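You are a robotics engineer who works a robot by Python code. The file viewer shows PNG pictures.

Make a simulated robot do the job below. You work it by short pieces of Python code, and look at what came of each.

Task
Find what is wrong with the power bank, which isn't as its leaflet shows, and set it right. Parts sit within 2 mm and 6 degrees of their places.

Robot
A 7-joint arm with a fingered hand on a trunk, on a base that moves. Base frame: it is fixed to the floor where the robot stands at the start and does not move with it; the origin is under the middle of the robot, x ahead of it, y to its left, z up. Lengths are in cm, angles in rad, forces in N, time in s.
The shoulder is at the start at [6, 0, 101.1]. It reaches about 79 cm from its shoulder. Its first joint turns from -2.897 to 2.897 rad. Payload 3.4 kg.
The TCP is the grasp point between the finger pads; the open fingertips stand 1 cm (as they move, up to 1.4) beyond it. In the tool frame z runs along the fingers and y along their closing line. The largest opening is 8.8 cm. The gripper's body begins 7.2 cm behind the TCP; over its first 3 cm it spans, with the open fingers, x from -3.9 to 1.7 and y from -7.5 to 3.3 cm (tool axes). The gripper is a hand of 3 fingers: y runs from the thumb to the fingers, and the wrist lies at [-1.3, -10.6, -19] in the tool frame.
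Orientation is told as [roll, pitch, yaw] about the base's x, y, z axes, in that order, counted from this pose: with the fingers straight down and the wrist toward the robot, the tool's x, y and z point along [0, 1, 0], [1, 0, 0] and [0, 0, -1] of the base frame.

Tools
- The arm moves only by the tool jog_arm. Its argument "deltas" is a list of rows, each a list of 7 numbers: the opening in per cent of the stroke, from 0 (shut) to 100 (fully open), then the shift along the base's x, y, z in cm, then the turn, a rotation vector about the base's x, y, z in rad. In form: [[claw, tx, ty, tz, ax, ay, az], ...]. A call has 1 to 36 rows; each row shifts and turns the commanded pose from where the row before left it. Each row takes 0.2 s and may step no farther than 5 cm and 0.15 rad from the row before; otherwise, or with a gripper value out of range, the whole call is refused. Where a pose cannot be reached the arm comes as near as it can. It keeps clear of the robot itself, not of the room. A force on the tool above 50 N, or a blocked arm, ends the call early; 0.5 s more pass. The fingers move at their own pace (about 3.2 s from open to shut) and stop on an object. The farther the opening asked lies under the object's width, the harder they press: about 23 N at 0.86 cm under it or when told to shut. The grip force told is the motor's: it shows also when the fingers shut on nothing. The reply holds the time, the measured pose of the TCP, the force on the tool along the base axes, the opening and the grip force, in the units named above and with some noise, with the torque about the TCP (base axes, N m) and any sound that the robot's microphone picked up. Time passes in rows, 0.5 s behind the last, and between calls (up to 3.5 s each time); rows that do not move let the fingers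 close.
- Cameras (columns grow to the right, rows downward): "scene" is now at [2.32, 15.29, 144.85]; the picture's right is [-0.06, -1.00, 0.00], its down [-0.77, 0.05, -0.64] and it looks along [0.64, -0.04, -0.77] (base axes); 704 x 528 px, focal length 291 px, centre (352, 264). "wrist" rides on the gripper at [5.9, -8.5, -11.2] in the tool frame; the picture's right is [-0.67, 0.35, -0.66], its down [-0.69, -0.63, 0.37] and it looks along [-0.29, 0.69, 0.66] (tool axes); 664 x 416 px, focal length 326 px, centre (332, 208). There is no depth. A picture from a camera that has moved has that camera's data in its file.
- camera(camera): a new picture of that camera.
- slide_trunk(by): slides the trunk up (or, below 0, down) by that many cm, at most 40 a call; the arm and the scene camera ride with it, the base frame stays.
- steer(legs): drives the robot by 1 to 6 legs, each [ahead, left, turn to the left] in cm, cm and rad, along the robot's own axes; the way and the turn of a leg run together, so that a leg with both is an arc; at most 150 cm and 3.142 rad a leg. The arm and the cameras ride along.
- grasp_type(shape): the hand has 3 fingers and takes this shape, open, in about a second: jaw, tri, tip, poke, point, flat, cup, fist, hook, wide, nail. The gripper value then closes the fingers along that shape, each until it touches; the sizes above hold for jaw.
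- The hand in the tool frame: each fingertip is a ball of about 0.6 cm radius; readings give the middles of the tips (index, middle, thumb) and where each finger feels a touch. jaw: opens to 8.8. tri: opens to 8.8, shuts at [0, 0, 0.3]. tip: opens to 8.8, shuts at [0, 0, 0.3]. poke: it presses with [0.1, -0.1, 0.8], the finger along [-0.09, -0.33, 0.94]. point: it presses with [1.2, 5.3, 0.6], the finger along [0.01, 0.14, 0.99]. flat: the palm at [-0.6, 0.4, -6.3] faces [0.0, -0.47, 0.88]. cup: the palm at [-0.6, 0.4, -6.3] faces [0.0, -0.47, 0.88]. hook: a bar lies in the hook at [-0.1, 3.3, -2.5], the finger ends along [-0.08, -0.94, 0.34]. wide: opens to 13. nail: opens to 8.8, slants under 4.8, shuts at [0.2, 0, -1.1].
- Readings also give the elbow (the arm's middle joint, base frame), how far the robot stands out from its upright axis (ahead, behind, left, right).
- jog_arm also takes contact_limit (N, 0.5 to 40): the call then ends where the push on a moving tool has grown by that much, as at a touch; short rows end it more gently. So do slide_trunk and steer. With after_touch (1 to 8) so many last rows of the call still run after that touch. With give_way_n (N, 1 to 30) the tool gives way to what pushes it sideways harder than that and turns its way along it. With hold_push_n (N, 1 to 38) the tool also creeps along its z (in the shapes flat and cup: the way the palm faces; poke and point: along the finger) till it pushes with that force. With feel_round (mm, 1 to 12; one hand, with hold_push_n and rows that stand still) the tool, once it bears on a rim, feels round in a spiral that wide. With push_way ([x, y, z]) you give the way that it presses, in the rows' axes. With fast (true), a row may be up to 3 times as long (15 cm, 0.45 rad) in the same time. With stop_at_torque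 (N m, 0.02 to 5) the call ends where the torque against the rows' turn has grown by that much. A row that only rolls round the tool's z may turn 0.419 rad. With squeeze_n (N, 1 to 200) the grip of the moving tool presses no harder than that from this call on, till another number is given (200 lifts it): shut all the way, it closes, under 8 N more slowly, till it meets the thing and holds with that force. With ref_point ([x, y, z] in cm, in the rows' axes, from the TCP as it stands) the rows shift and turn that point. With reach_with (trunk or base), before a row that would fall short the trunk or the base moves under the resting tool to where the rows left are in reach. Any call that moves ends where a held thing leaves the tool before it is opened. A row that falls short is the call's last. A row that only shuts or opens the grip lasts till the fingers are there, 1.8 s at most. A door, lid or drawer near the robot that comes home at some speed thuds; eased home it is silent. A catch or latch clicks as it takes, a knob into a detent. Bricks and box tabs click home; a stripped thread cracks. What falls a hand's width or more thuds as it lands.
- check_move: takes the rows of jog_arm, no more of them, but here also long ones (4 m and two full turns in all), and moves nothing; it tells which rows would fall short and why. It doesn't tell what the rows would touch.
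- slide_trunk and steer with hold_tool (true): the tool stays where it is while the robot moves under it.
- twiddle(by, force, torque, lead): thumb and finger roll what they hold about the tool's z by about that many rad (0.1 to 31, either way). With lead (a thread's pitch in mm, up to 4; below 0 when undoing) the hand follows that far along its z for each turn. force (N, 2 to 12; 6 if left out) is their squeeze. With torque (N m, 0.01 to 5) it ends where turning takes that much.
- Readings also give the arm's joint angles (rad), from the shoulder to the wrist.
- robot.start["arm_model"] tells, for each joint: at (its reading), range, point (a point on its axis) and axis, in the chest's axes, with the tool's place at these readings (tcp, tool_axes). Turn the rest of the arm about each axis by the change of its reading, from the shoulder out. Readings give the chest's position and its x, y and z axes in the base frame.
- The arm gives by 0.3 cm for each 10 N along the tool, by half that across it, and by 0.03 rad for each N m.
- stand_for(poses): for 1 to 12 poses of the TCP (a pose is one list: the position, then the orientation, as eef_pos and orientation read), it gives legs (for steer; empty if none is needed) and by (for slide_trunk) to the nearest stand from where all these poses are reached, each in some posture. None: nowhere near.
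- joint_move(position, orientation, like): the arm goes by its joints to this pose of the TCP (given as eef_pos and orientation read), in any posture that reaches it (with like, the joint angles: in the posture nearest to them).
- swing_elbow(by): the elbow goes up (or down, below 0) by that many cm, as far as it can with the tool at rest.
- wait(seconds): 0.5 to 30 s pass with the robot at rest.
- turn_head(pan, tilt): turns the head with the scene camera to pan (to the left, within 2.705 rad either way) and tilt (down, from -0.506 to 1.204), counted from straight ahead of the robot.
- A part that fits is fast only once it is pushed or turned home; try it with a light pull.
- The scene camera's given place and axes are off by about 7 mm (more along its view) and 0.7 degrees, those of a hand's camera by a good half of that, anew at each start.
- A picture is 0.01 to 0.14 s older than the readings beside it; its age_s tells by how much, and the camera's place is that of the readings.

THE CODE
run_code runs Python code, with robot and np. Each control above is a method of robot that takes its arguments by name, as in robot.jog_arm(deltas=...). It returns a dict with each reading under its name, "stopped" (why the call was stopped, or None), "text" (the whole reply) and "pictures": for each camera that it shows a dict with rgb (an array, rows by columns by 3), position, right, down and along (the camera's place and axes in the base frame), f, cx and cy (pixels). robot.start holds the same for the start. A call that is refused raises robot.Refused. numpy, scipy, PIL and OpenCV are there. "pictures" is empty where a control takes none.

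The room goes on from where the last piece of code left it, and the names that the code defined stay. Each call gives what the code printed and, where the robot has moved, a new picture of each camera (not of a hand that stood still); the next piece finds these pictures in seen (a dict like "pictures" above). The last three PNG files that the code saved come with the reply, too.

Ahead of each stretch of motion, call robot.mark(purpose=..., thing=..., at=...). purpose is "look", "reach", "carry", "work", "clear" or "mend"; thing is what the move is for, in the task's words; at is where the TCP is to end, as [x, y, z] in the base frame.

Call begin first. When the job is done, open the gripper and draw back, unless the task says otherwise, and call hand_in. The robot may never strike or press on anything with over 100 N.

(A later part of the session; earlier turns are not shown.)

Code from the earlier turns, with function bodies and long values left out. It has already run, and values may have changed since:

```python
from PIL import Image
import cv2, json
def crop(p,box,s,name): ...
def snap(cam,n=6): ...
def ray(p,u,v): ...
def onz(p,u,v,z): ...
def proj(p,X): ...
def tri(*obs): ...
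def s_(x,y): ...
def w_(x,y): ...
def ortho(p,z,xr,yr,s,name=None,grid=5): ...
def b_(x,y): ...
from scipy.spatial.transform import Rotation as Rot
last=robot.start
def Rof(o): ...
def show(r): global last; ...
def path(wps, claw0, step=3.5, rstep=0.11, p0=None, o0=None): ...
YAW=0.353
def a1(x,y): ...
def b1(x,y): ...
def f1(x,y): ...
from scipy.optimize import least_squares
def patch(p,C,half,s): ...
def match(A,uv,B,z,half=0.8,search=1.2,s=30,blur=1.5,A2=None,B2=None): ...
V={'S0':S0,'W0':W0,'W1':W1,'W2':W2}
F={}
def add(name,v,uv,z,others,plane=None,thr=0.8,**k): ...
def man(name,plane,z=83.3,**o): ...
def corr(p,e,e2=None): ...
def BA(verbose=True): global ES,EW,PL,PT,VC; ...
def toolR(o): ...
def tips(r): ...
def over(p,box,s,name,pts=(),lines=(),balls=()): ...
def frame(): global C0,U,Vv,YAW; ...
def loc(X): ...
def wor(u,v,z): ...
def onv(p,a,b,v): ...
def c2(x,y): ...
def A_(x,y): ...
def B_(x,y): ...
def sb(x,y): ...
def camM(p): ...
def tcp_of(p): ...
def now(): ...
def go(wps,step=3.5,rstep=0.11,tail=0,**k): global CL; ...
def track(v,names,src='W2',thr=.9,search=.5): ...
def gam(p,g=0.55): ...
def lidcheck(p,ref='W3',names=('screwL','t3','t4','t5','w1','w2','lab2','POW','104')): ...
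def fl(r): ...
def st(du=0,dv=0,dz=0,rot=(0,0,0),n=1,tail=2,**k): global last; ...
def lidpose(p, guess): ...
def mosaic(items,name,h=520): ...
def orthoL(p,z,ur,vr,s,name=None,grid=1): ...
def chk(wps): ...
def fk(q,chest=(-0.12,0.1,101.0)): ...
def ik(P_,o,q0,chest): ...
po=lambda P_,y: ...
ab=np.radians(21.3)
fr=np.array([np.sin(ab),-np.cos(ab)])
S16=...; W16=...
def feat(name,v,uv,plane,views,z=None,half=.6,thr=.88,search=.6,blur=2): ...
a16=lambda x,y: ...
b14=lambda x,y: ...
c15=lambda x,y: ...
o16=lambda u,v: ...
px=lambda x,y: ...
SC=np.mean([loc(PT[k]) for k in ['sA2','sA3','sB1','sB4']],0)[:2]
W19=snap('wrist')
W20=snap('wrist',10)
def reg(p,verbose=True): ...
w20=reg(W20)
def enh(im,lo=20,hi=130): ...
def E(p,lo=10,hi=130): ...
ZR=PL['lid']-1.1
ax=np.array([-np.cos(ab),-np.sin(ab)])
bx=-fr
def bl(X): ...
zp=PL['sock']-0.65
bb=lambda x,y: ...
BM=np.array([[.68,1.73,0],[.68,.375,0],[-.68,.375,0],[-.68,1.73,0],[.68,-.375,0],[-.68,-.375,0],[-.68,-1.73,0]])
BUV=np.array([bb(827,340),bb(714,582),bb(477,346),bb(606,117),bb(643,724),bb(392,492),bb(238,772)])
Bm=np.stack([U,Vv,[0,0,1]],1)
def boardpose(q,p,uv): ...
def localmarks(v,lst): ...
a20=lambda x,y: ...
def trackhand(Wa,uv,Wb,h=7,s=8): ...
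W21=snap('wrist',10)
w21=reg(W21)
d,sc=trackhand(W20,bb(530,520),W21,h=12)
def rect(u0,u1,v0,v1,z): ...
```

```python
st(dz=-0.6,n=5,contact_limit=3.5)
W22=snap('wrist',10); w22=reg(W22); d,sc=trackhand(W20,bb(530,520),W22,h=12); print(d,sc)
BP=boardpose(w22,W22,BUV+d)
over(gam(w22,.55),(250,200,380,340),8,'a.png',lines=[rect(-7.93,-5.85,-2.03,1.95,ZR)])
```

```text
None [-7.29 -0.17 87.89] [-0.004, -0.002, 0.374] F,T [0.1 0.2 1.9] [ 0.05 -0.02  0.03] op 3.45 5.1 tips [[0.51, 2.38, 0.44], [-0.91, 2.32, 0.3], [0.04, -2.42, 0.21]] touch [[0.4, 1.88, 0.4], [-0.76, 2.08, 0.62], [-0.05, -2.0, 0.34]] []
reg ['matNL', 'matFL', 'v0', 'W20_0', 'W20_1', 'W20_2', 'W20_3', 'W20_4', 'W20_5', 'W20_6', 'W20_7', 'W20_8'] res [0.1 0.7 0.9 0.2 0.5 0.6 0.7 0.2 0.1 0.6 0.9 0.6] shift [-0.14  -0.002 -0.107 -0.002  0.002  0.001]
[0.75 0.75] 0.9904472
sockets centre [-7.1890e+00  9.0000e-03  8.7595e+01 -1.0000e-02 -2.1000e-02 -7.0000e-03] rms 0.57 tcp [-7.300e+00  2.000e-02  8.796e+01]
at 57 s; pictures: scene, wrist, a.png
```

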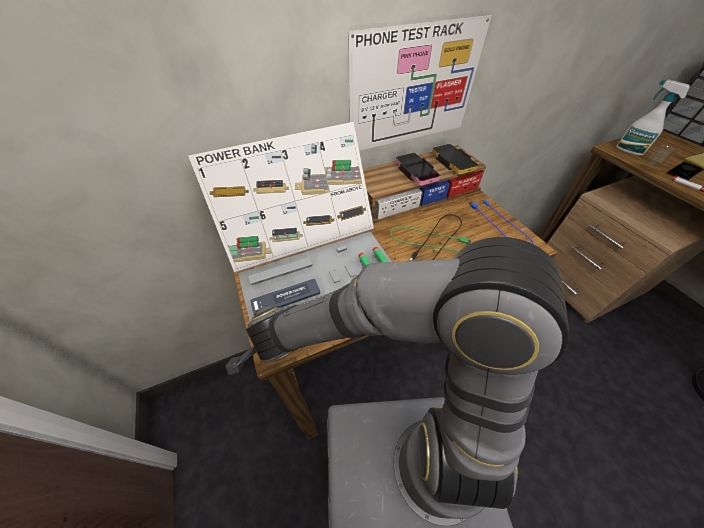

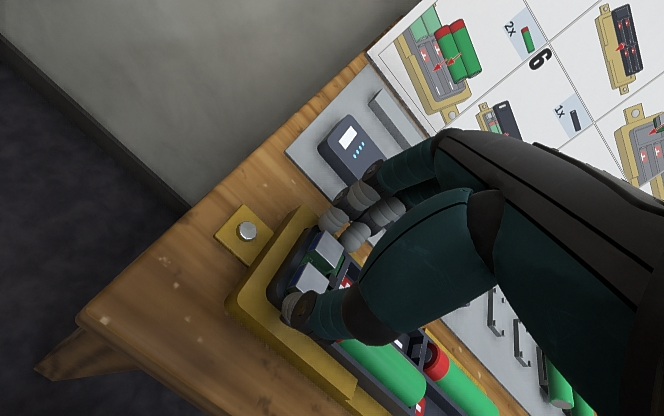

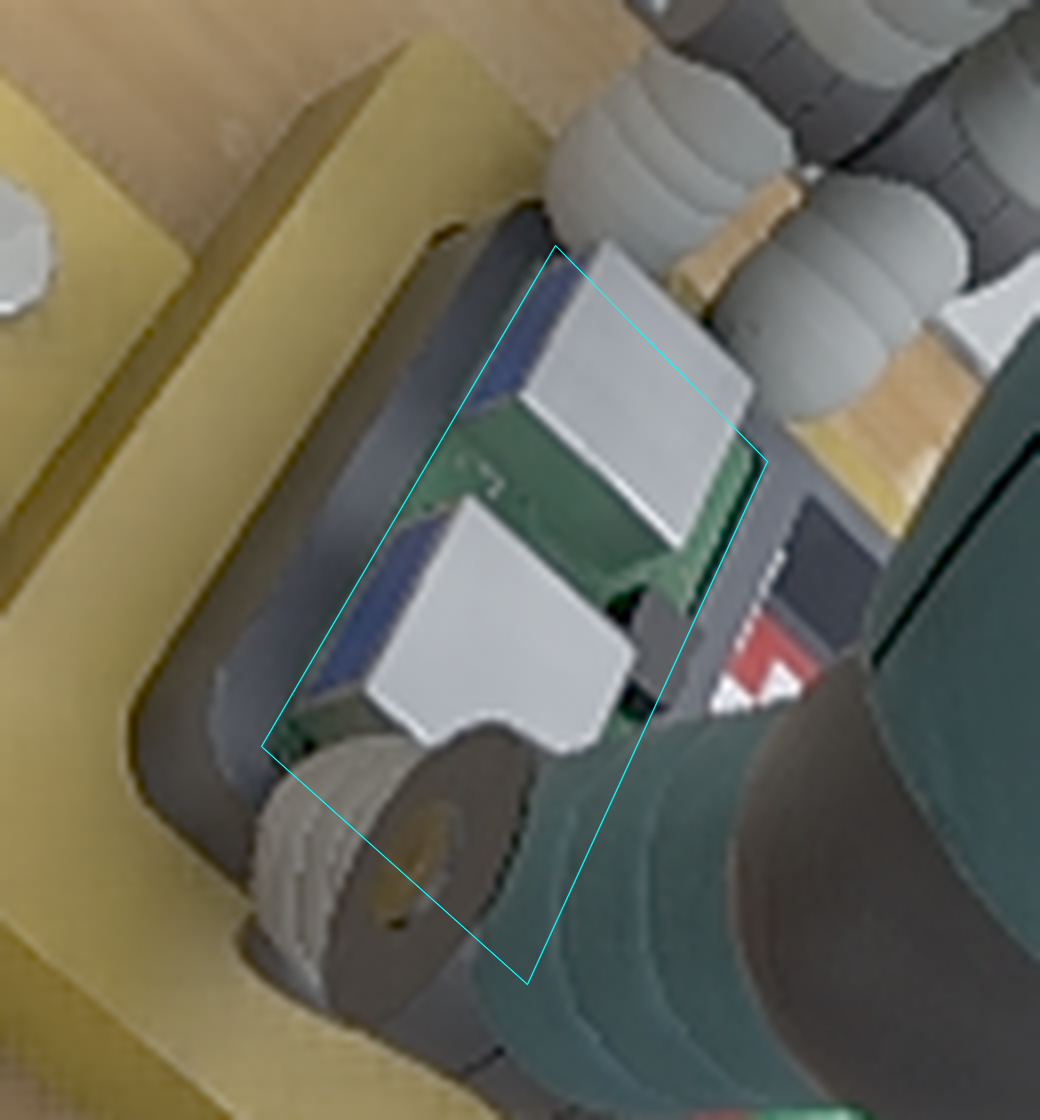

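```python
CL=52; st(tail=1)
W23=snap('wrist',10); w23=reg(W23); d,sc=trackhand(W22,bb(530,520),W23,h=12,s=12); print(d,sc)
over(gam(w23,.55),(250,200,380,340),8,'a.png',lines=[rect(-7.93,-5.85,-2.03,1.95,ZR)])
```

```text
None [-7.29 -0.16 87.91] [-0.004, -0.001, 0.372] F,T [-0.1  0.2  1. ] [ 0.01 -0.03  0.01] op 4.57 0.0 tips [[0.51, 2.86, 0.39], [-0.97, 2.85, 0.31], [0.01, -2.94, 0.28]] touch None []
reg ['matNL', 'matFL', 'v0', 'W20_0', 'W20_1', 'W20_2', 'W20_3', 'W20_4', 'W20_5', 'W20_6', 'W20_7', 'W20_8'] res [0.2 0.8 0.7 0.3 0.4 0.4 0.1 0.8 0.1 0.6 0.9 0.6] shift [-0.084  0.031 -0.103 -0.001  0.001  0.   ]
[-4.    1.75] 0.9876681
at 59 s; pictures: scene, wrist, a.png
```

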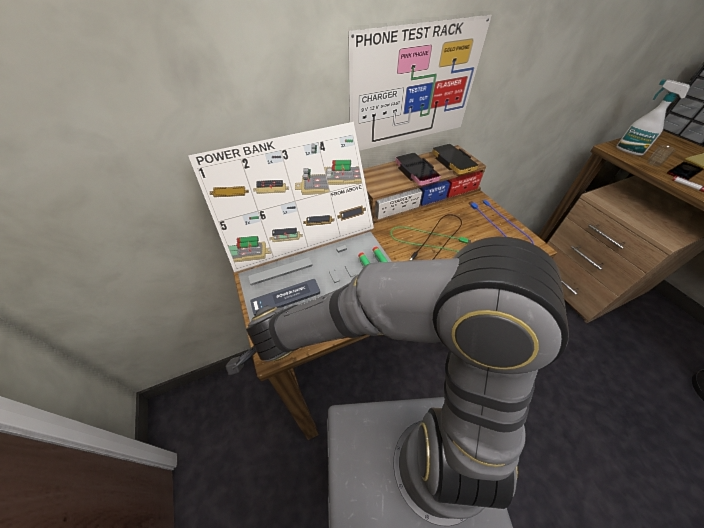

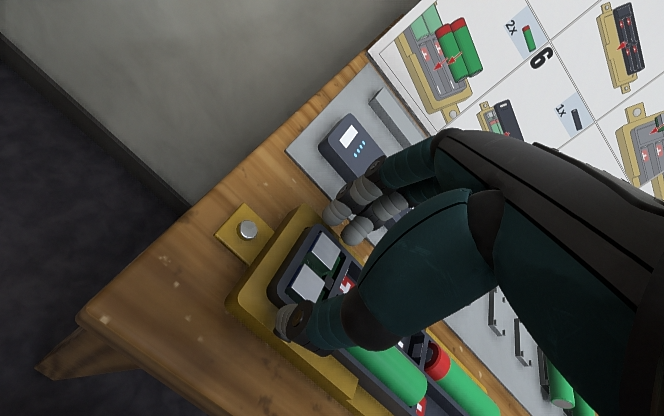

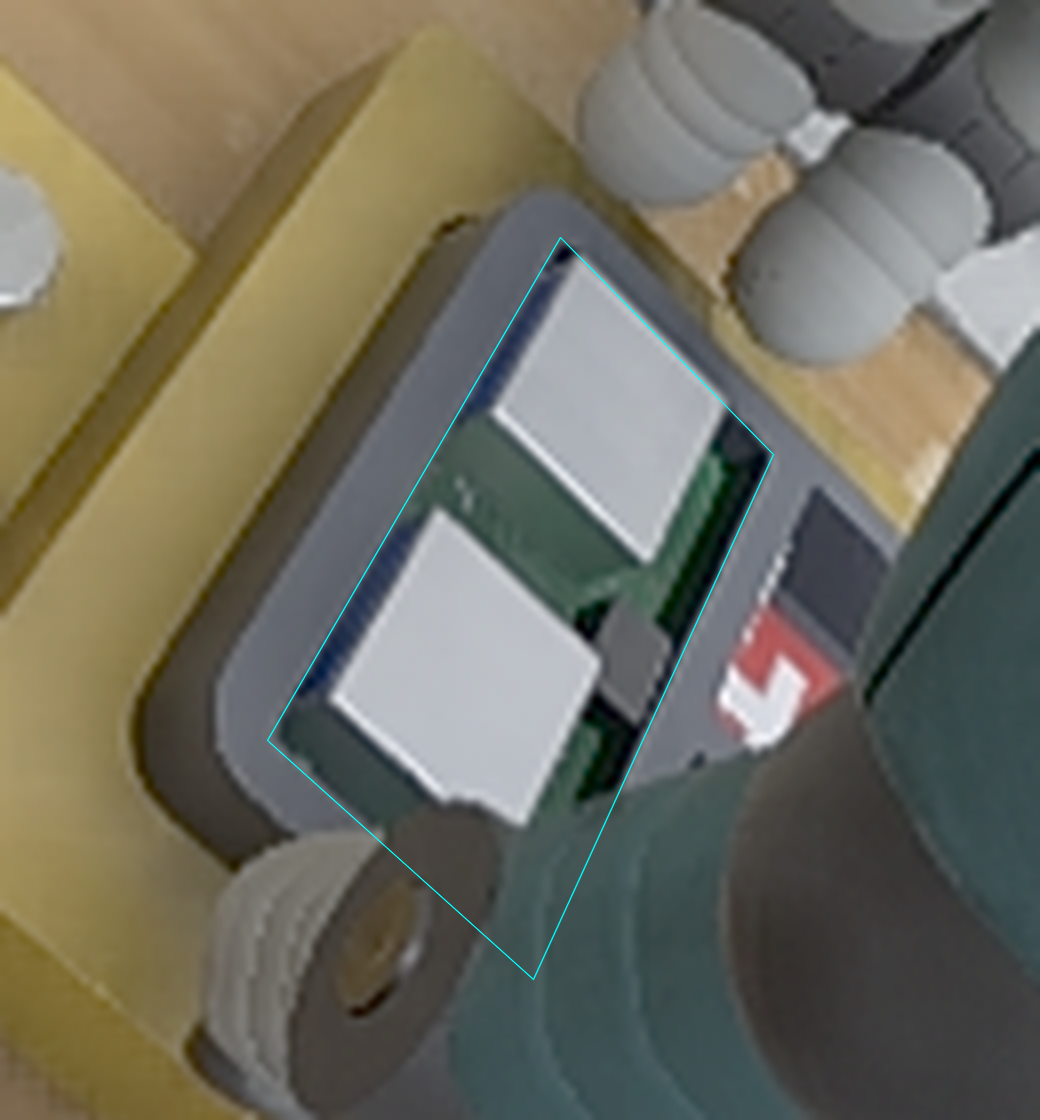

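```python
robot.mark(purpose='work',thing='circuit board',at=wor(-7.15,0,88.1).tolist())
def rowL(c,du=0,dv=0,dz=0,rot=(0,0,0)):
    return [c,*map(float,du*U+dv*Vv+[0,0,dz]),*map(float,rot[0]*U+rot[1]*Vv+[0,0,rot[2]])]
CL=12
robot.jog_arm(deltas=[rowL(52,.05,0,.6),rowL(44,.1,0,.3),rowL(CL)])
st(dz=-1.2,n=8,contact_limit=10,tail=2)
W24=snap('wrist'); w24=reg(W24,False)
over(gam(w24,.55),(250,200,380,340),8,'a.png',lines=[rect(-7.93,-5.85,-2.03,1.95,ZR)])
```

```text
stopped in row 7: the force on the tool changed by as much as was asked; the commanded pose now lies on the row's line, as far along as the tool got [-7.19 -0.26 88.18] [-0.004, -0.001, 0.372] F,T [1.4 0.1 0. ] [ 0.01 -0.01 -0.01] op 0.88 4.2 tips [[0.52, 0.71, 0.22], [-0.79, 0.88, 0.26], [0.1, -0.58, 0.05]] touch [None, [-0.64, 0.75, 0.94], None] []
at 63 s; pictures: scene, wrist, a.png
```

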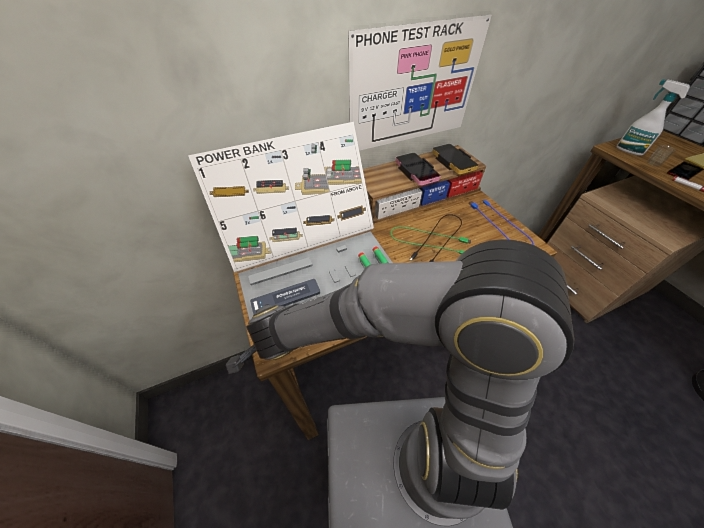

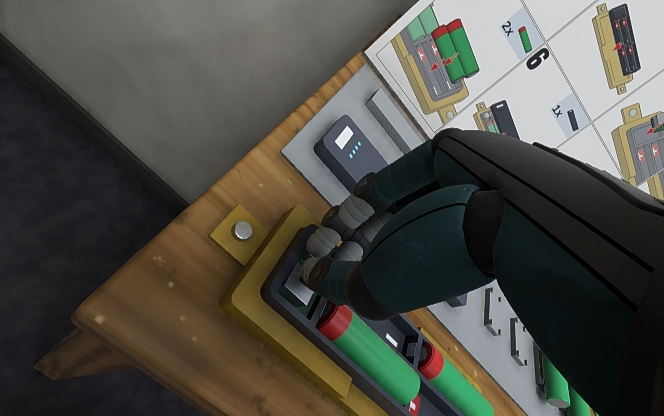

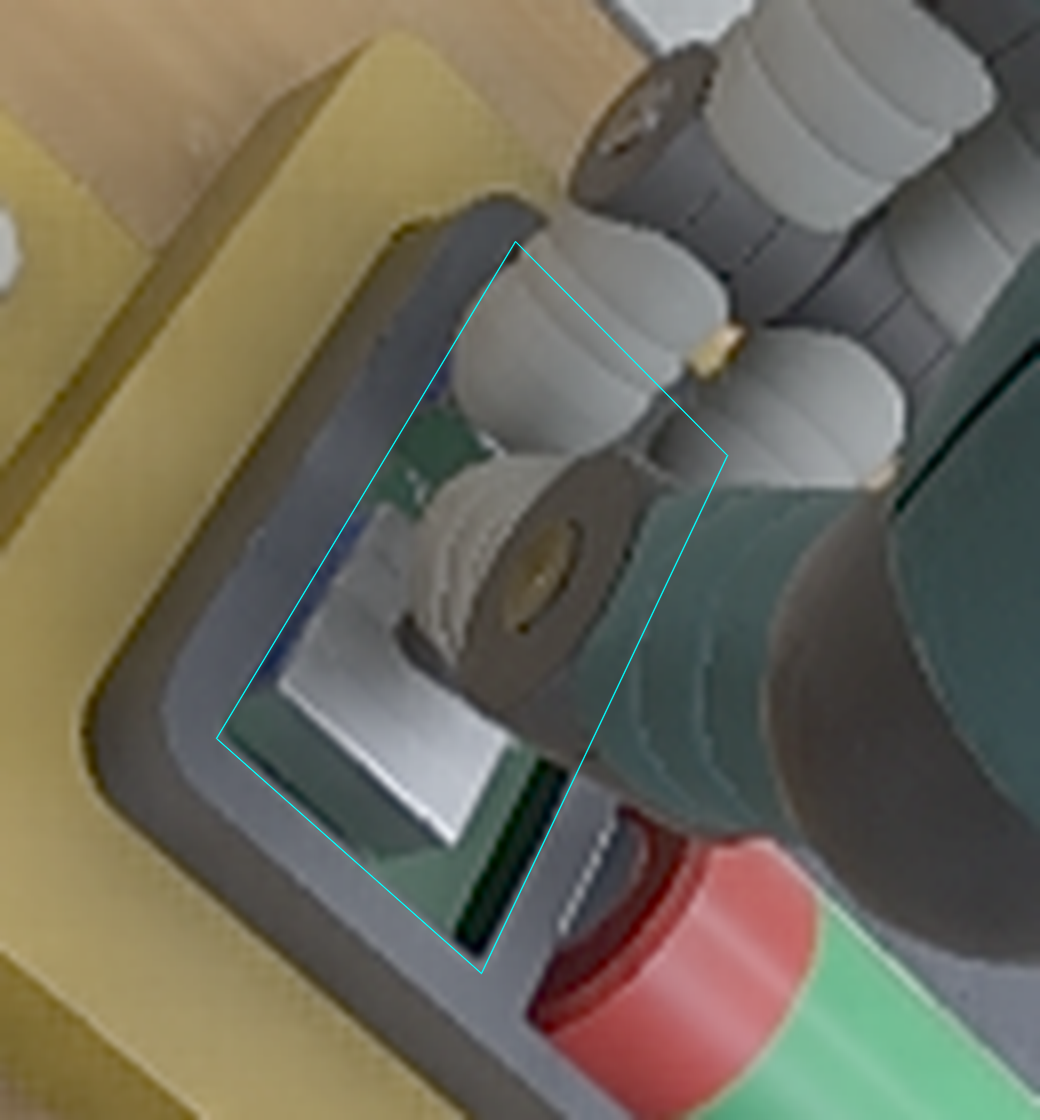

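```python
def onu(p,a,b,u):
    o,d=ray(p,a,b); return o+d*(u-(o-C0)@U)/(d@U)
W24=snap('wrist',10); w24=reg(W24,False)
orthoL(gam(w24,.6),ZR,(-9,5),(-3.5,3.5),100,'a.png',grid=.5)
mosaic([(gam(W19,.6),(335,0,395,55),0),(gam(W16,.6),(330,0,390,55),0)],'b.png',770)
e8=lambda x,y:(250+x/8,200+y/8)
print('socket corner',loc(onu(w24,*e8(278,683),-7.88)),loc(onv(w24,*e8(278,683),-1.76)))
Image.fromarray(np.vstack([orthoL(gam(p,.6),ZR,(-9,10),(-3.5,3.5),70,grid=1) for p in [corr(S16,ES),reg(W19)]])).save('c.png')
```

```text
socket corner [-7.88 -1.68 87.21] [-7.93 -1.76 87.34]
reg ['screwR', 'sp1', 'u3', 'u4', 'u5', 'v2', 'rsNR', 'W20_8'] res [0.4 0.4 0.5 0.5 0.4 0.7 0.4 1.1] shift [-0.13  -0.015  0.114  0.     0.    -0.001]
at 63 s; pictures: a.png, b.png, c.png
```

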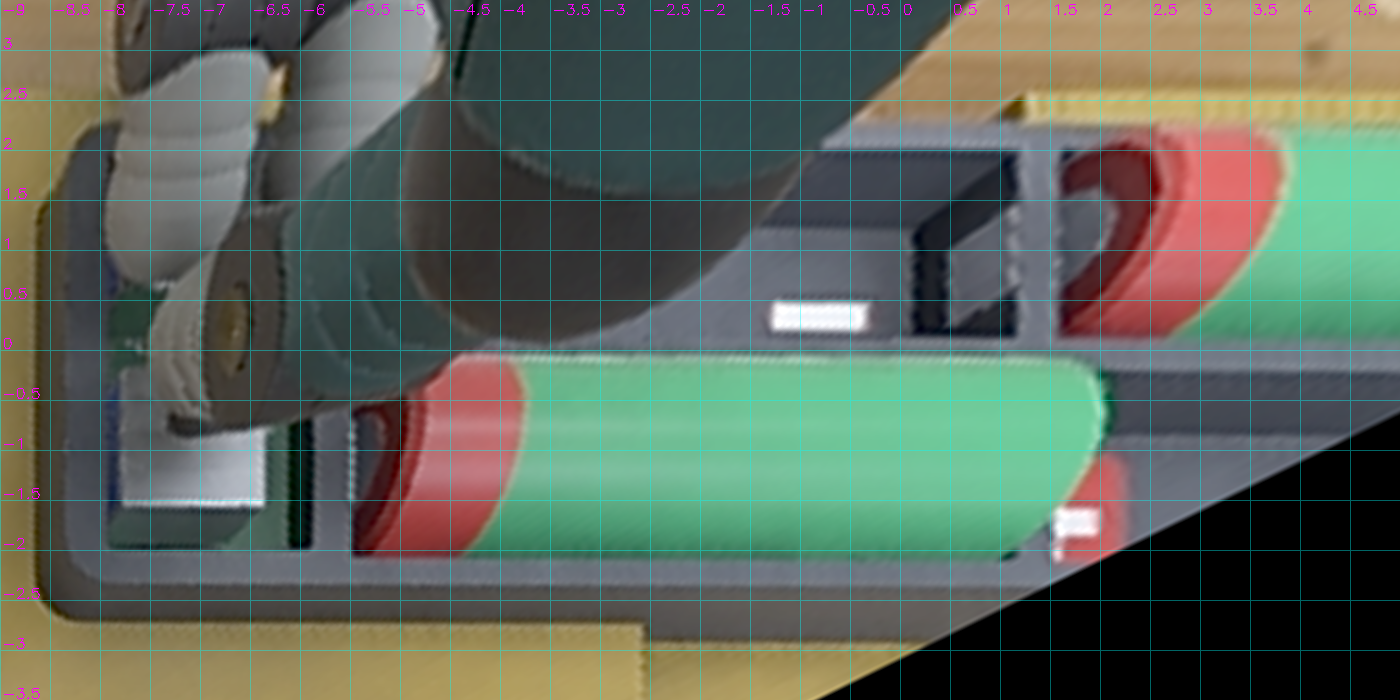

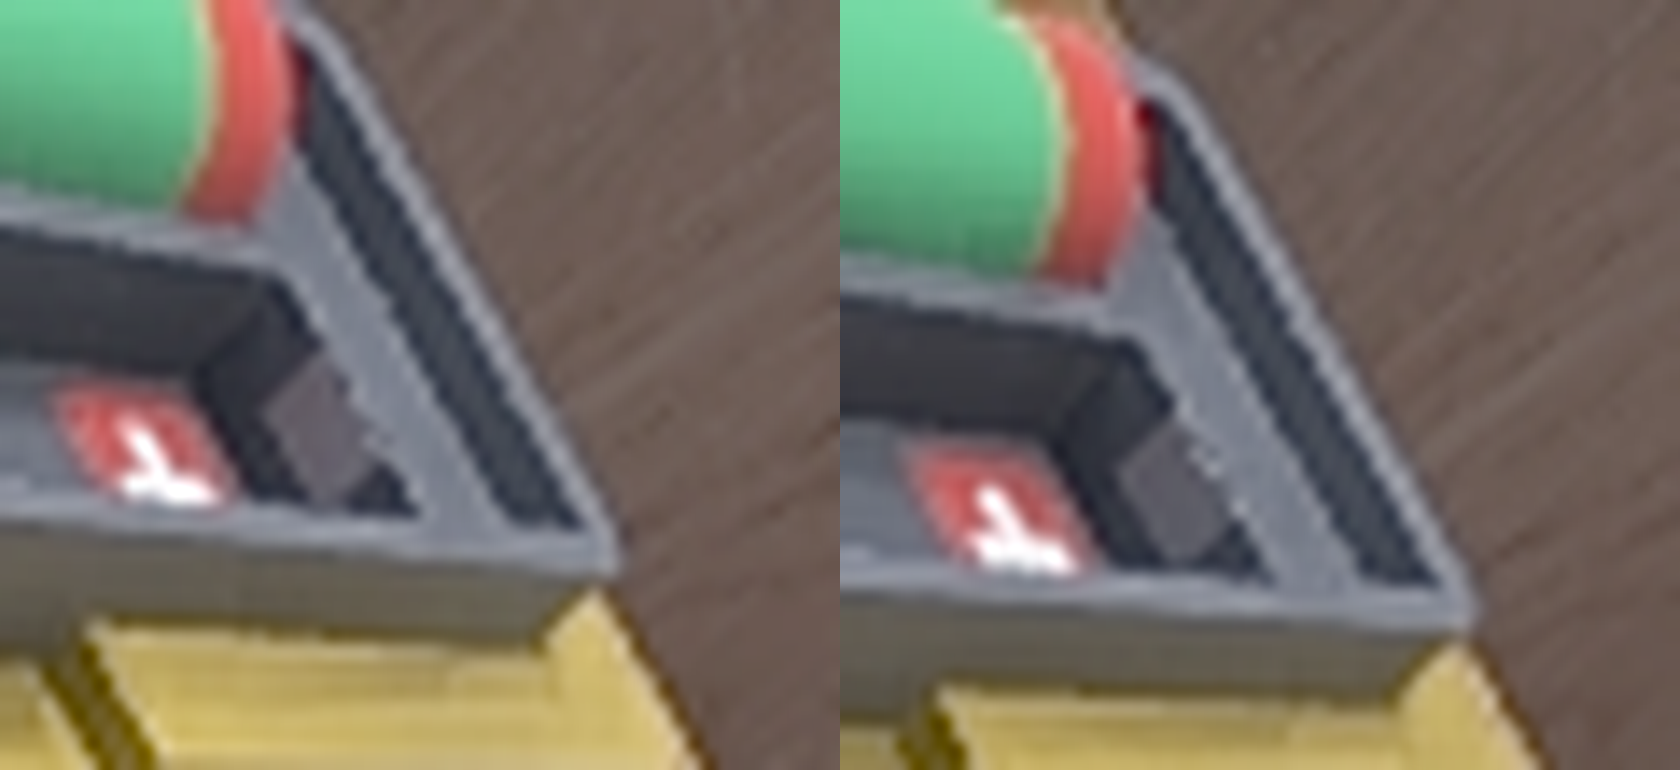

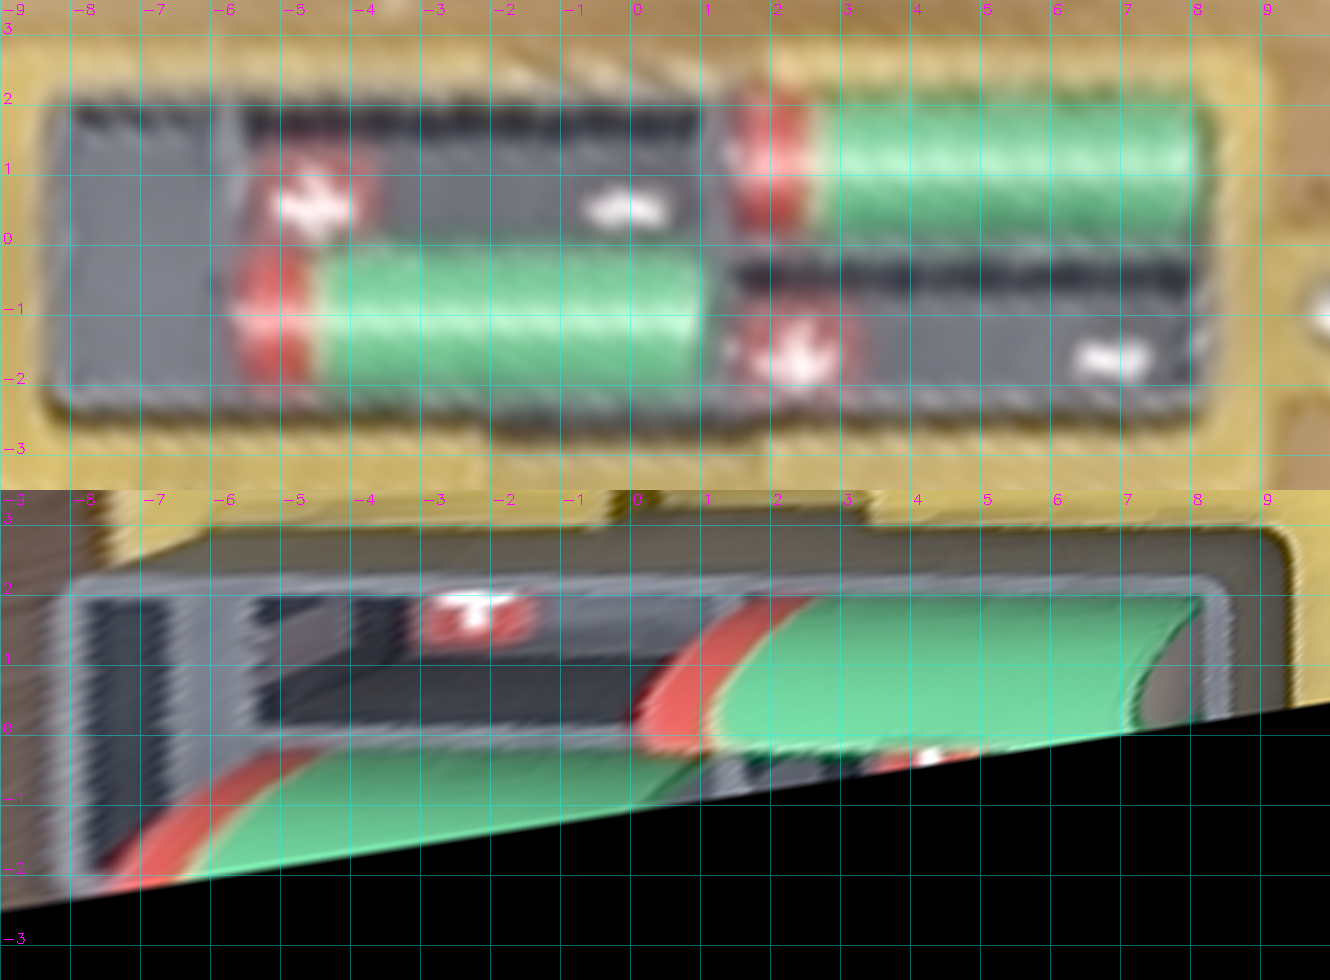

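```python
yc=YAW-np.pi/2
robot.mark(purpose='reach',thing='first missing cell',at=wor(20.82,11.7,87.2).tolist())
wps=[(wor(-6.5,0.3,90.3),(0,0,YAW-.03),18,1.2),(wor(0,3,92),(0,0,YAW-.4),30),(wor(18.5,10.8,91.5),(0,0,yc+.1),34),(wor(20.82,11.7,89.6),(0,0,yc),34,1.2)]
p0,o0=now(); t=robot.check_move(deltas=path(wps+[(wor(20.82,11.7,87.2),(0,0,yc),34)],CL,p0=p0,o0=o0))['text']; print(t)
if t.startswith('every'):
    go(wps,tail=2)
    W25=snap('wrist',10); S25=snap('scene'); w25=reg(W25); print(loc(tcp_of(W25)[0]),tcp_of(W25)[1])
    orthoL(gam(w25,.7),86.7,(16,29),(6,18),75,'a.png')
    crop(gam(S25,.7),(250,285,370,365),9,'b.png')
```

```text
every row is in reach
fingertips at the last pose, as now bent (base frame): [[62.7, 2.3, 86.9], [61.5, 1.6, 86.8], [61.9, 3.3, 87.0]]
{'stopped': None, 'clock': 67.3, 'eef_pos': [62.06, 2.61, 89.56], 'orientation': [0.002, 0.001, -1.218], 'ft_force': [1.6, 0.4, -0.1], 'ft_torque': [-0.03, 0.03, 0.01], 'opening': 2.97, 'finger_force': 0.1, 'fingertips': [[0.45, 2.07, 0.31], [-0.89, 2.02, 0.43], [0.02, -2.07, 0.18]]}
   mean force: [0.69, -0.21, -0.5]
reg ['m1', 'sp4'] res [0.4 0.5] shift [ 0.026  0.052  0.166 -0.001 -0.    -0.001]
[20.97 11.77 89.58] [-5.74628511e-04 -7.38387357e-04 -1.21617370e+00]
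at 67 s; pictures: scene, wrist, a.png, b.png
```

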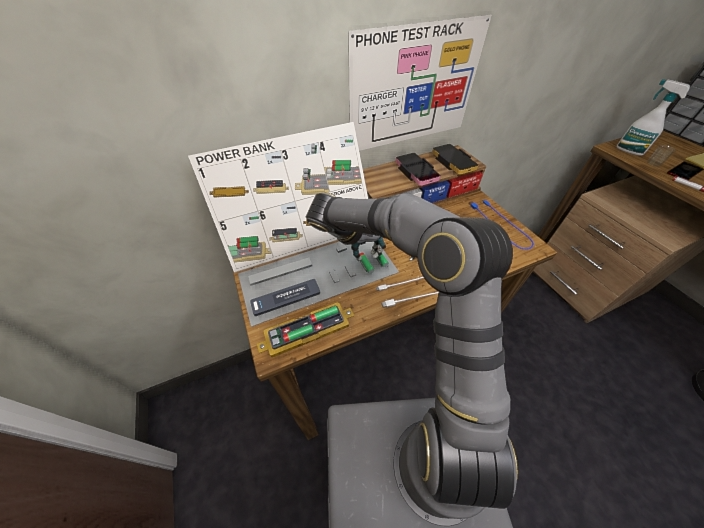

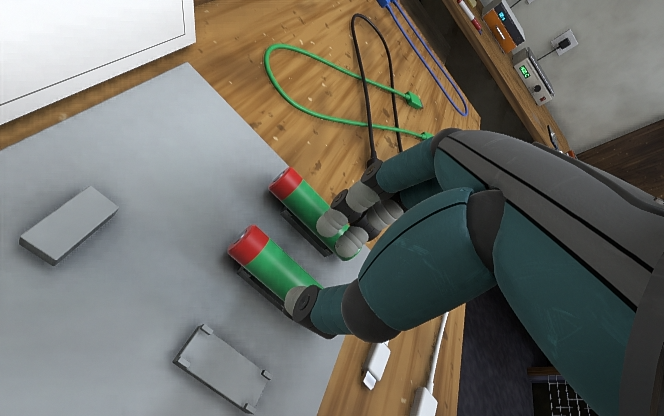

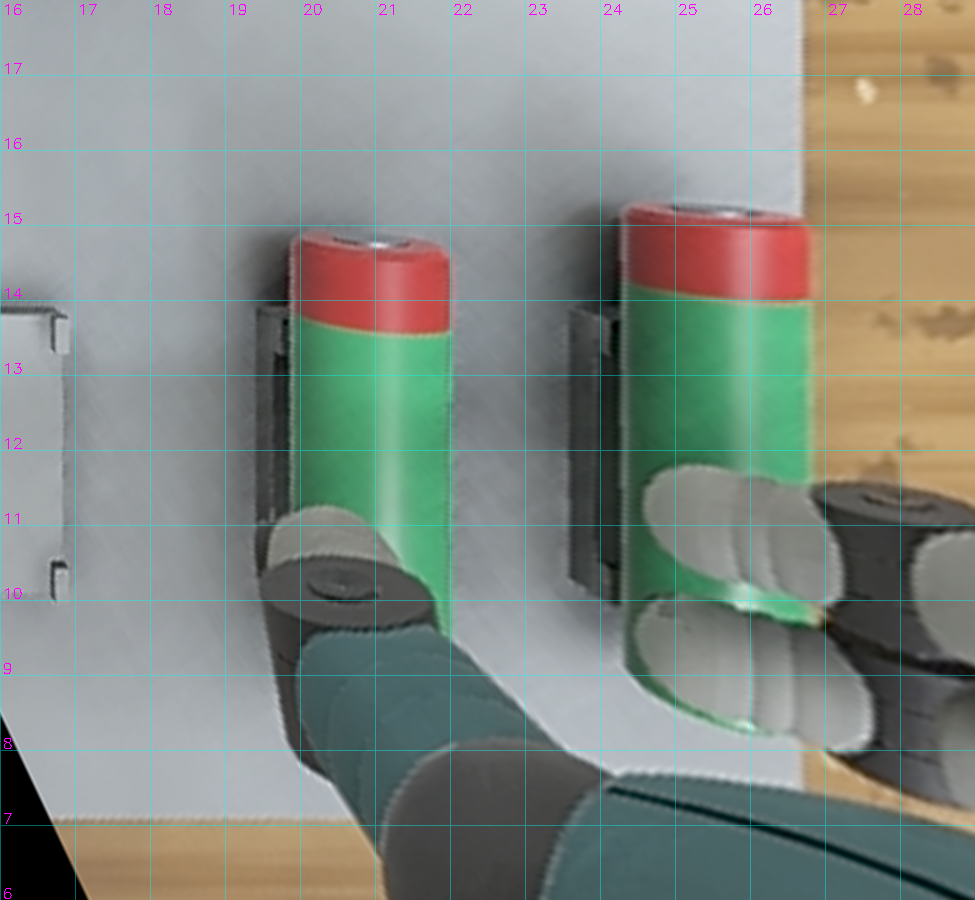

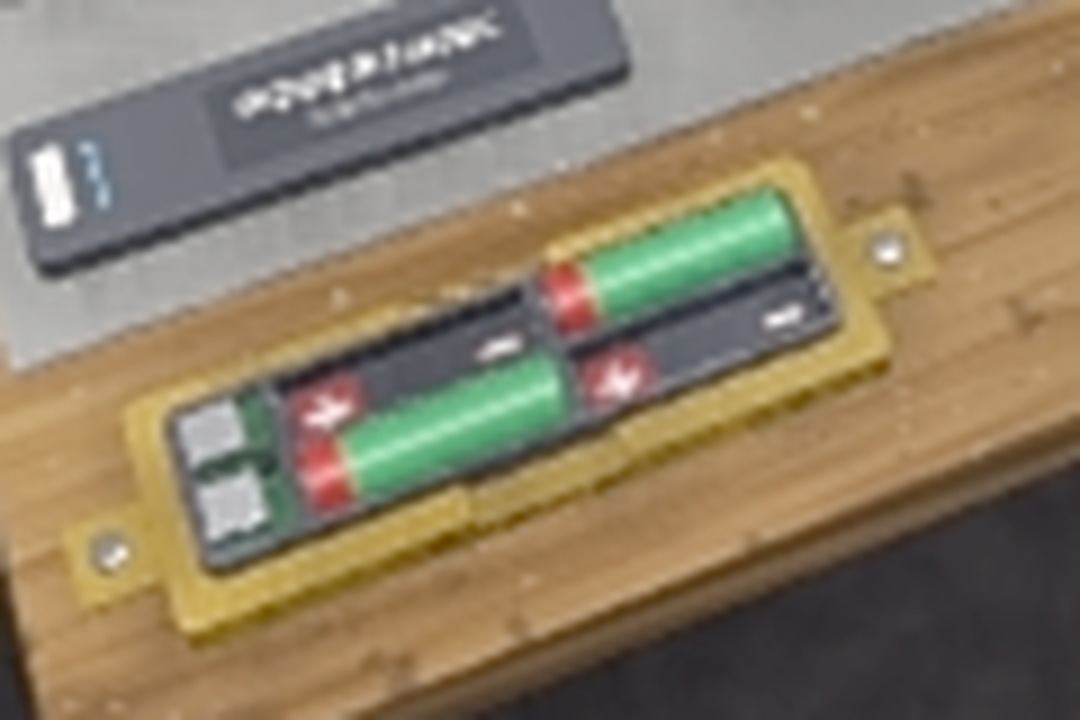

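```python
go([(wor(20.87,11.7,87.2),(0,0,yc),34,.8)],contact_limit=4)
CL=0; st(tail=3,squeeze_n=7)
W26=snap('wrist',8); print(loc(tcp_of(W26)[0]),tcp_of(W26)[1])
crop(gam(W26,.7),(220,160,420,360),5,'a.png')
```

```text
{'stopped': None, 'clock': 68.9, 'eef_pos': [61.81, 2.72, 87.05], 'orientation': [0.0, -0.001, -1.224], 'ft_force': [0.0, -0.7, 0.0], 'ft_torque': [-0.06, 0.03, 0.01], 'opening': 2.97, 'finger_force': 0.0, 'fingertips': [[0.45, 2.07, 0.31], [-0.89, 2.02, 0.43], [0.02, -2.07, 0.18]]}
None [20.85 11.46 87.04] [0.0, -0.001, -1.224] F,T [0.3 0.  0.2] [0.01 0.01 0.01] op 1.5 6.9 tips [[0.43, 1.17, 0.33], [-0.93, 1.19, 0.43], [-0.05, -1.37, 0.19]] touch [[0.51, 0.77, 0.29], [-0.95, 0.82, 0.3], [0.03, -1.0, 0.28]] []
[20.75 11.68 87.  ] [ 4.82780947e-04 -6.32962367e-04 -1.22452274e+00]
at 71 s; pictures: scene, wrist, a.png
```

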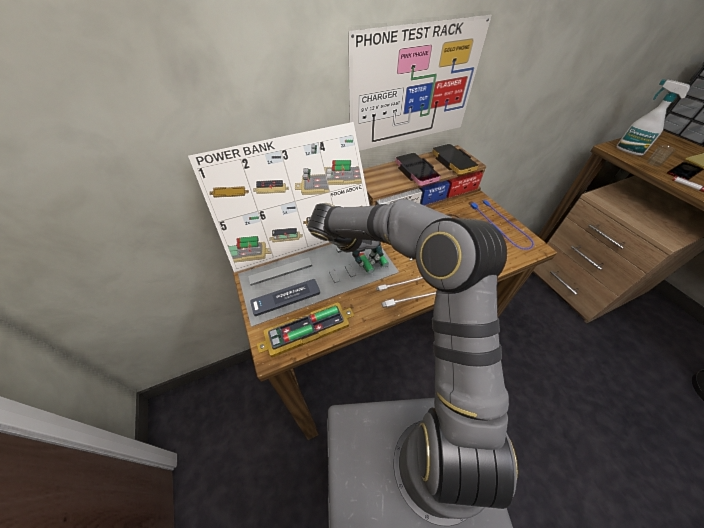

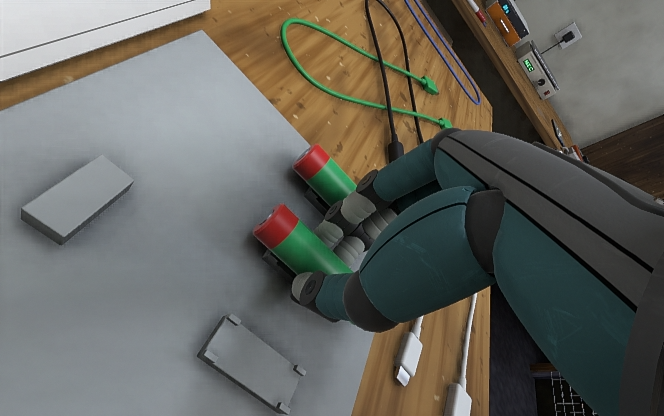

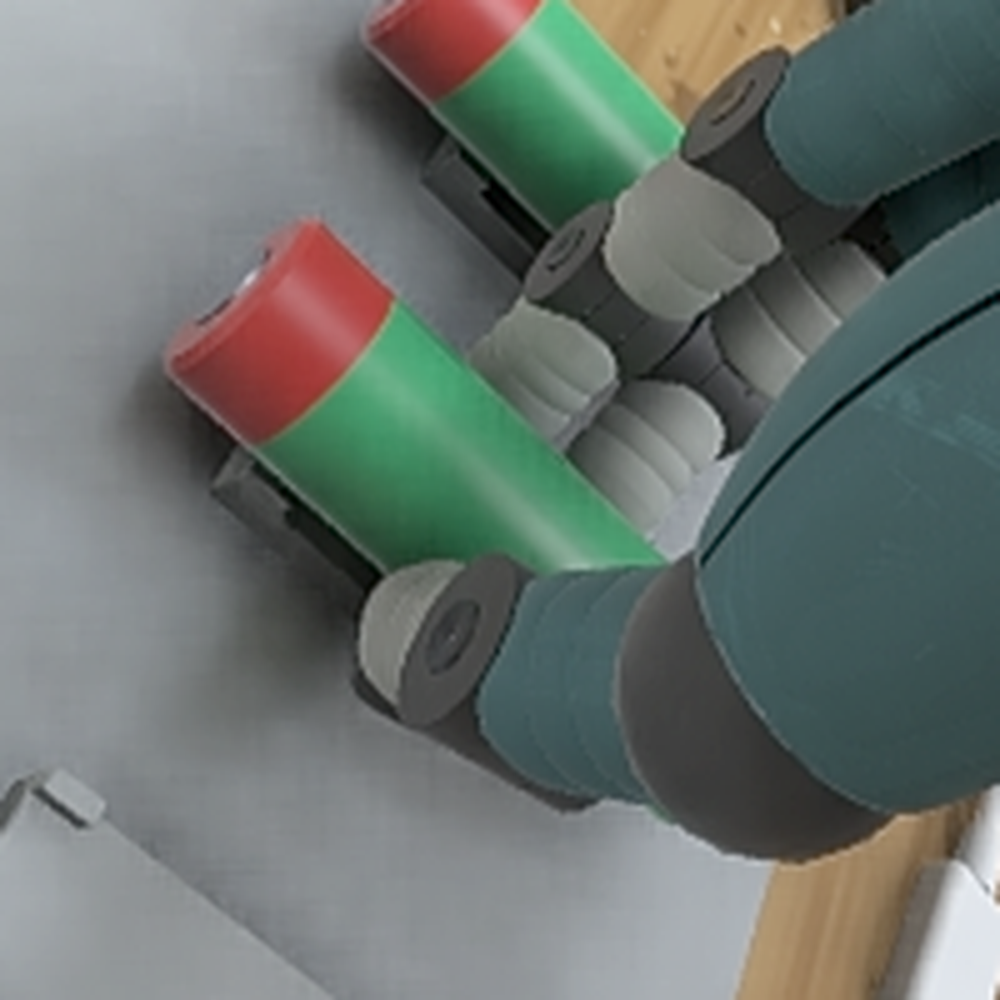

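```python
def oriL(ru=0,rv=0,rz=0): return (Rot.from_rotvec(ru*U+rv*Vv)*Rot.from_euler('z',YAW+rz)).as_euler('xyz')
o1=oriL(-0.24)
robot.mark(purpose='carry',thing='first missing cell',at=wor(-2.16,1.2,88.15).tolist())
wps=[(wor(20.75,11.6,89.4),(0,0,yc),0,1.2),(wor(15,9,91),(0,0,yc+.4),0),(wor(-0.5,2,91),oriL(-.22,0,-.1),0),(wor(-2.16,1.25,89.3),o1,0,1.2)]
p0,o0=now(); t=robot.check_move(deltas=path(wps+[(wor(-2.16,1.25,88),o1,0)],CL,p0=p0,o0=o0))['text']; print(t)
if t.startswith('every'):
    go(wps,tail=2); print(last['joint angles'])
    W27=snap('wrist',10); w27=reg(W27); print(loc(tcp_of(W27)[0]),tcp_of(W27)[1])
    over(gam(w27,.7),(180,160,420,400),4.5,'a.png',lines=[rect(-5.5,1.17,.13,2.03,ZR),rect(-7.93,-5.85,-2.03,1.95,ZR)])
```

```text
every row is in reach
fingertips at the last pose, as now bent (base frame): [[45.2, 21.6, 87.6], [45.6, 20.3, 87.6], [43.0, 20.3, 88.3]]
{'stopped': None, 'clock': 75.1, 'eef_pos': [44.38, 20.87, 89.37], 'orientation': [0.003, 0.244, 0.345], 'ft_force': [0.6, 0.0, -0.3], 'ft_torque': [0.01, 0.02, 0.0], 'opening': 1.47, 'finger_force': 6.7, 'fingertips': [[0.43, 1.17, 0.33], [-1.0, 1.25, 0.24], [0.07, -1.58, 0.25]]}
   mean force: [0.07, 0.67, -0.5]
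   touch: [[0.47, 0.82, 0.31], [-1.04, 0.84, 0.42], [-0.06, -1.07, 0.25]]
[0.468, 0.365, 1.349, 2.126, -0.852, 0.724, 1.052]
reg ['screwL', 'matNL', 't2', 't3', 't4', 't5', 'sp1', 'u3', 'u5', 'v0', 'W20_1', 'W20_2', 'W20_3', 'W20_7', 'W20_8'] res [0.3 0.4 0.6 0.4 0.8 0.2 0.4 0.5 0.6 0.3 1.3 1.6 0.8 3.  1. ] shift [-0.064  0.06   0.014 -0.001 -0.002  0.001]
[-2.19  1.37 89.44] [0.00186062 0.2443716  0.34659438]
at 75 s; pictures: scene, wrist, a.png
```

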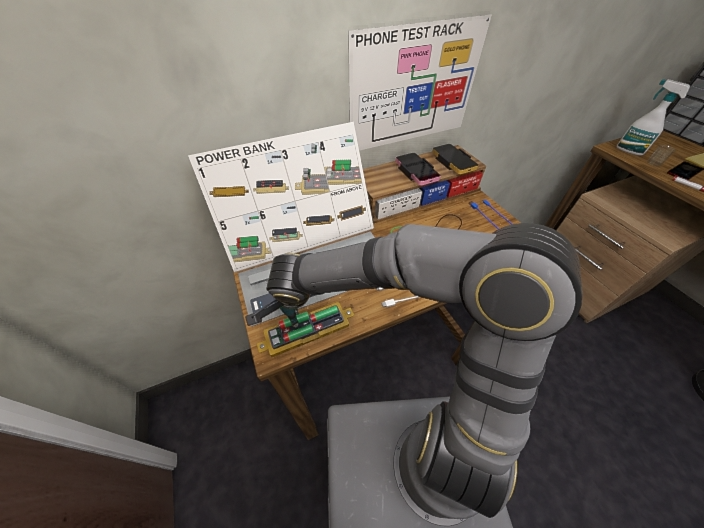

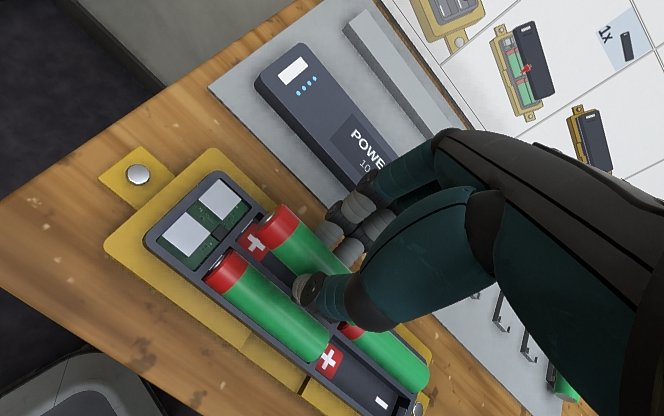

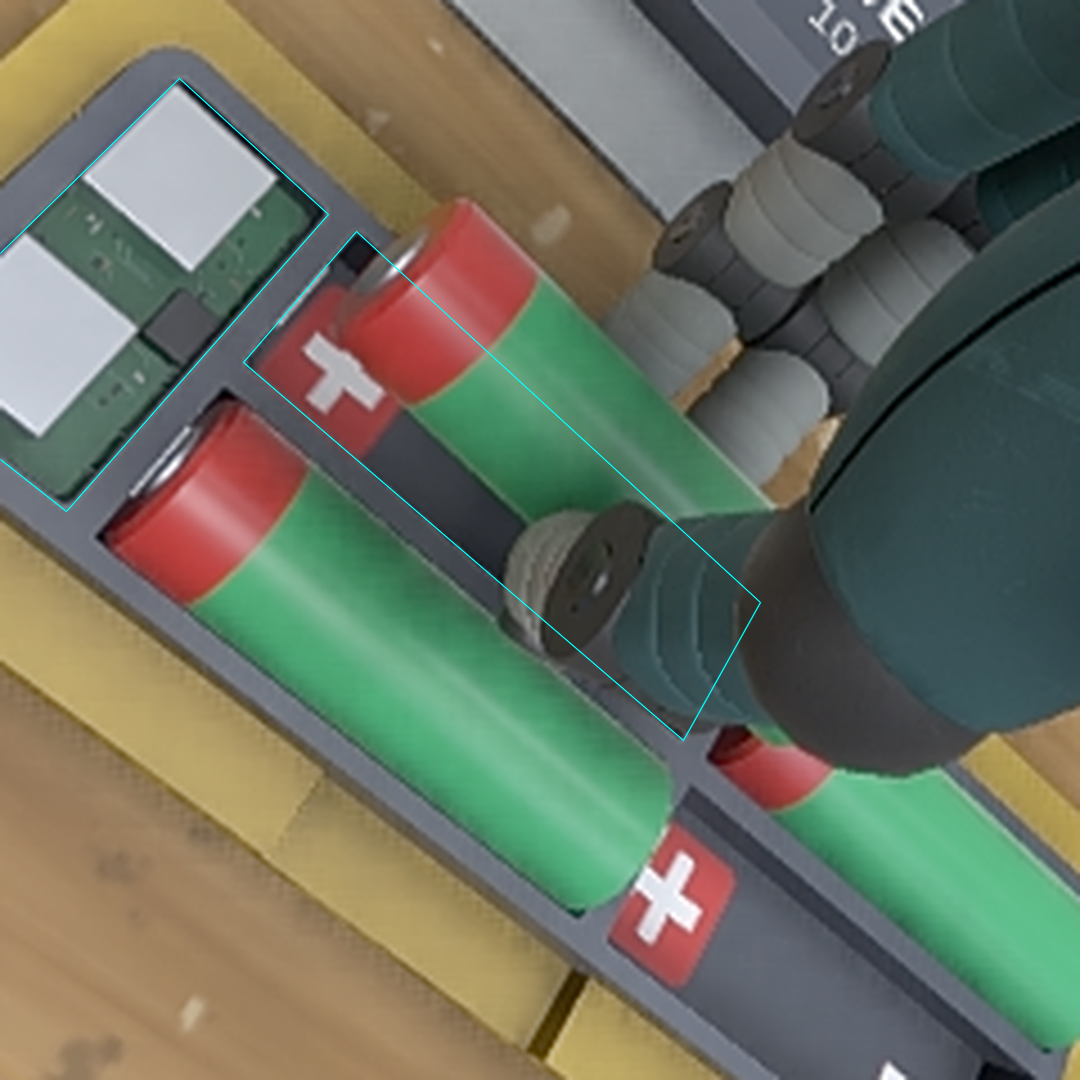

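```python
from scipy.ndimage import map_coordinates
RC=0.92
def cellpts(q,x,s1,s2,R):
    # x: ring centre (u,v,z), yaw, pitch
    c=wor(*x[:3]); a=U+x[3]*Vv+[0,0,x[4]]; a/=np.linalg.norm(a)
    e=q['position']-c; e-=a*(e@a); D=np.linalg.norm(e); e/=D; f=np.cross(e,a); th=np.arccos(R/D)
    P_=[];In=[]
    for sg,ss in [(1,s1),(-1,s2)]:
        for s in np.linspace(*ss,14):
            P_.append(c+a*s+R*(np.cos(th)*e+sg*np.sin(th)*f)); In.append(P_[-1]+a*.05)
    for t in np.linspace(-1.1,1.1,14):
        P_.append(c+R*(np.cos(t)*e+np.sin(t)*f)); In.append(c+R*(np.cos(t+.03)*e+np.sin(t+.03)*f))
    uv=proj(q,np.array(P_)); tg=proj(q,np.array(In))-uv; n=np.stack([tg[:,1],-tg[:,0]],1); n/=np.linalg.norm(n,axis=1)[:,None]
    mid=proj(q,c+a*1.5+R*e); n*=np.sign(((uv-mid)*n).sum(1))[:,None]
    return uv,n,np.array(P_)
def cellfit(q,x0,s1,s2,sig,R=RC):
    im=q['rgb'].astype(float); G=im[...,1]-im[...,0]; x=np.array(x0,float)
    for it,w in enumerate([10,5,3,3]):
        uv,n,_=cellpts(q,x,s1,s2,R); ts=np.arange(-w,w+.01,.25); Eo=[]
        for p_,n_ in zip(uv,n):
            L=p_+ts[:,None]*n_-.5; g=map_coordinates(G,[L[:,1],L[:,0]],order=1); dg=np.convolve(np.maximum(-np.gradient(g),0),np.ones(3),'same')
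            i=dg.argmax(); sl=slice(max(0,i-5),i+6); Eo.append(p_+n_*(ts[sl]@dg[sl])/(dg[sl].sum()+1e-9))
        Eo=np.array(Eo)
        s=least_squares(lambda y:np.r_[((cellpts(q,y,s1,s2,R)[0]-Eo)*n).sum(1)/.6,(y-x0)/sig],x,loss='soft_l1'); x=s.x
    print('ring',x.round(3),'rms px',(s.fun[:42].std()*.6).round(2)); return x,cellpts(q,x,s1,s2,R)[2]
xn,Pn=cellfit(w27,[-4.35,-1.14,ZR,0,0],(.2,2),(.2,4.8),[.5,.5,.03,.03,.005])
t=loc(tcp_of(W27)[0])
xh,Ph=cellfit(w27,[t[0]-2.1,t[1]-.2,t[2]-.3,0,0],(.15,3),(.15,1.2),[.5,.5,.05,.03,.02])
w26=corr(W26,EW)
over(gam(w27,.7),(180,160,420,400),4.5,'a.png',pts=list(Pn[::2])+list(Ph[::2]))
orthoL(gam(w27,.6),ZR,(-9,10),(-3.5,3.5),80,'b.png',grid=1)
```

```text
ring [-4.385e+00 -1.132e+00  8.687e+01  7.000e-03 -1.000e-03] rms px 0.36
ring [-4.353e+00  1.156e+00  8.907e+01 -2.800e-02 -2.500e-02] rms px 0.17
at 75 s; pictures: a.png, b.png
```

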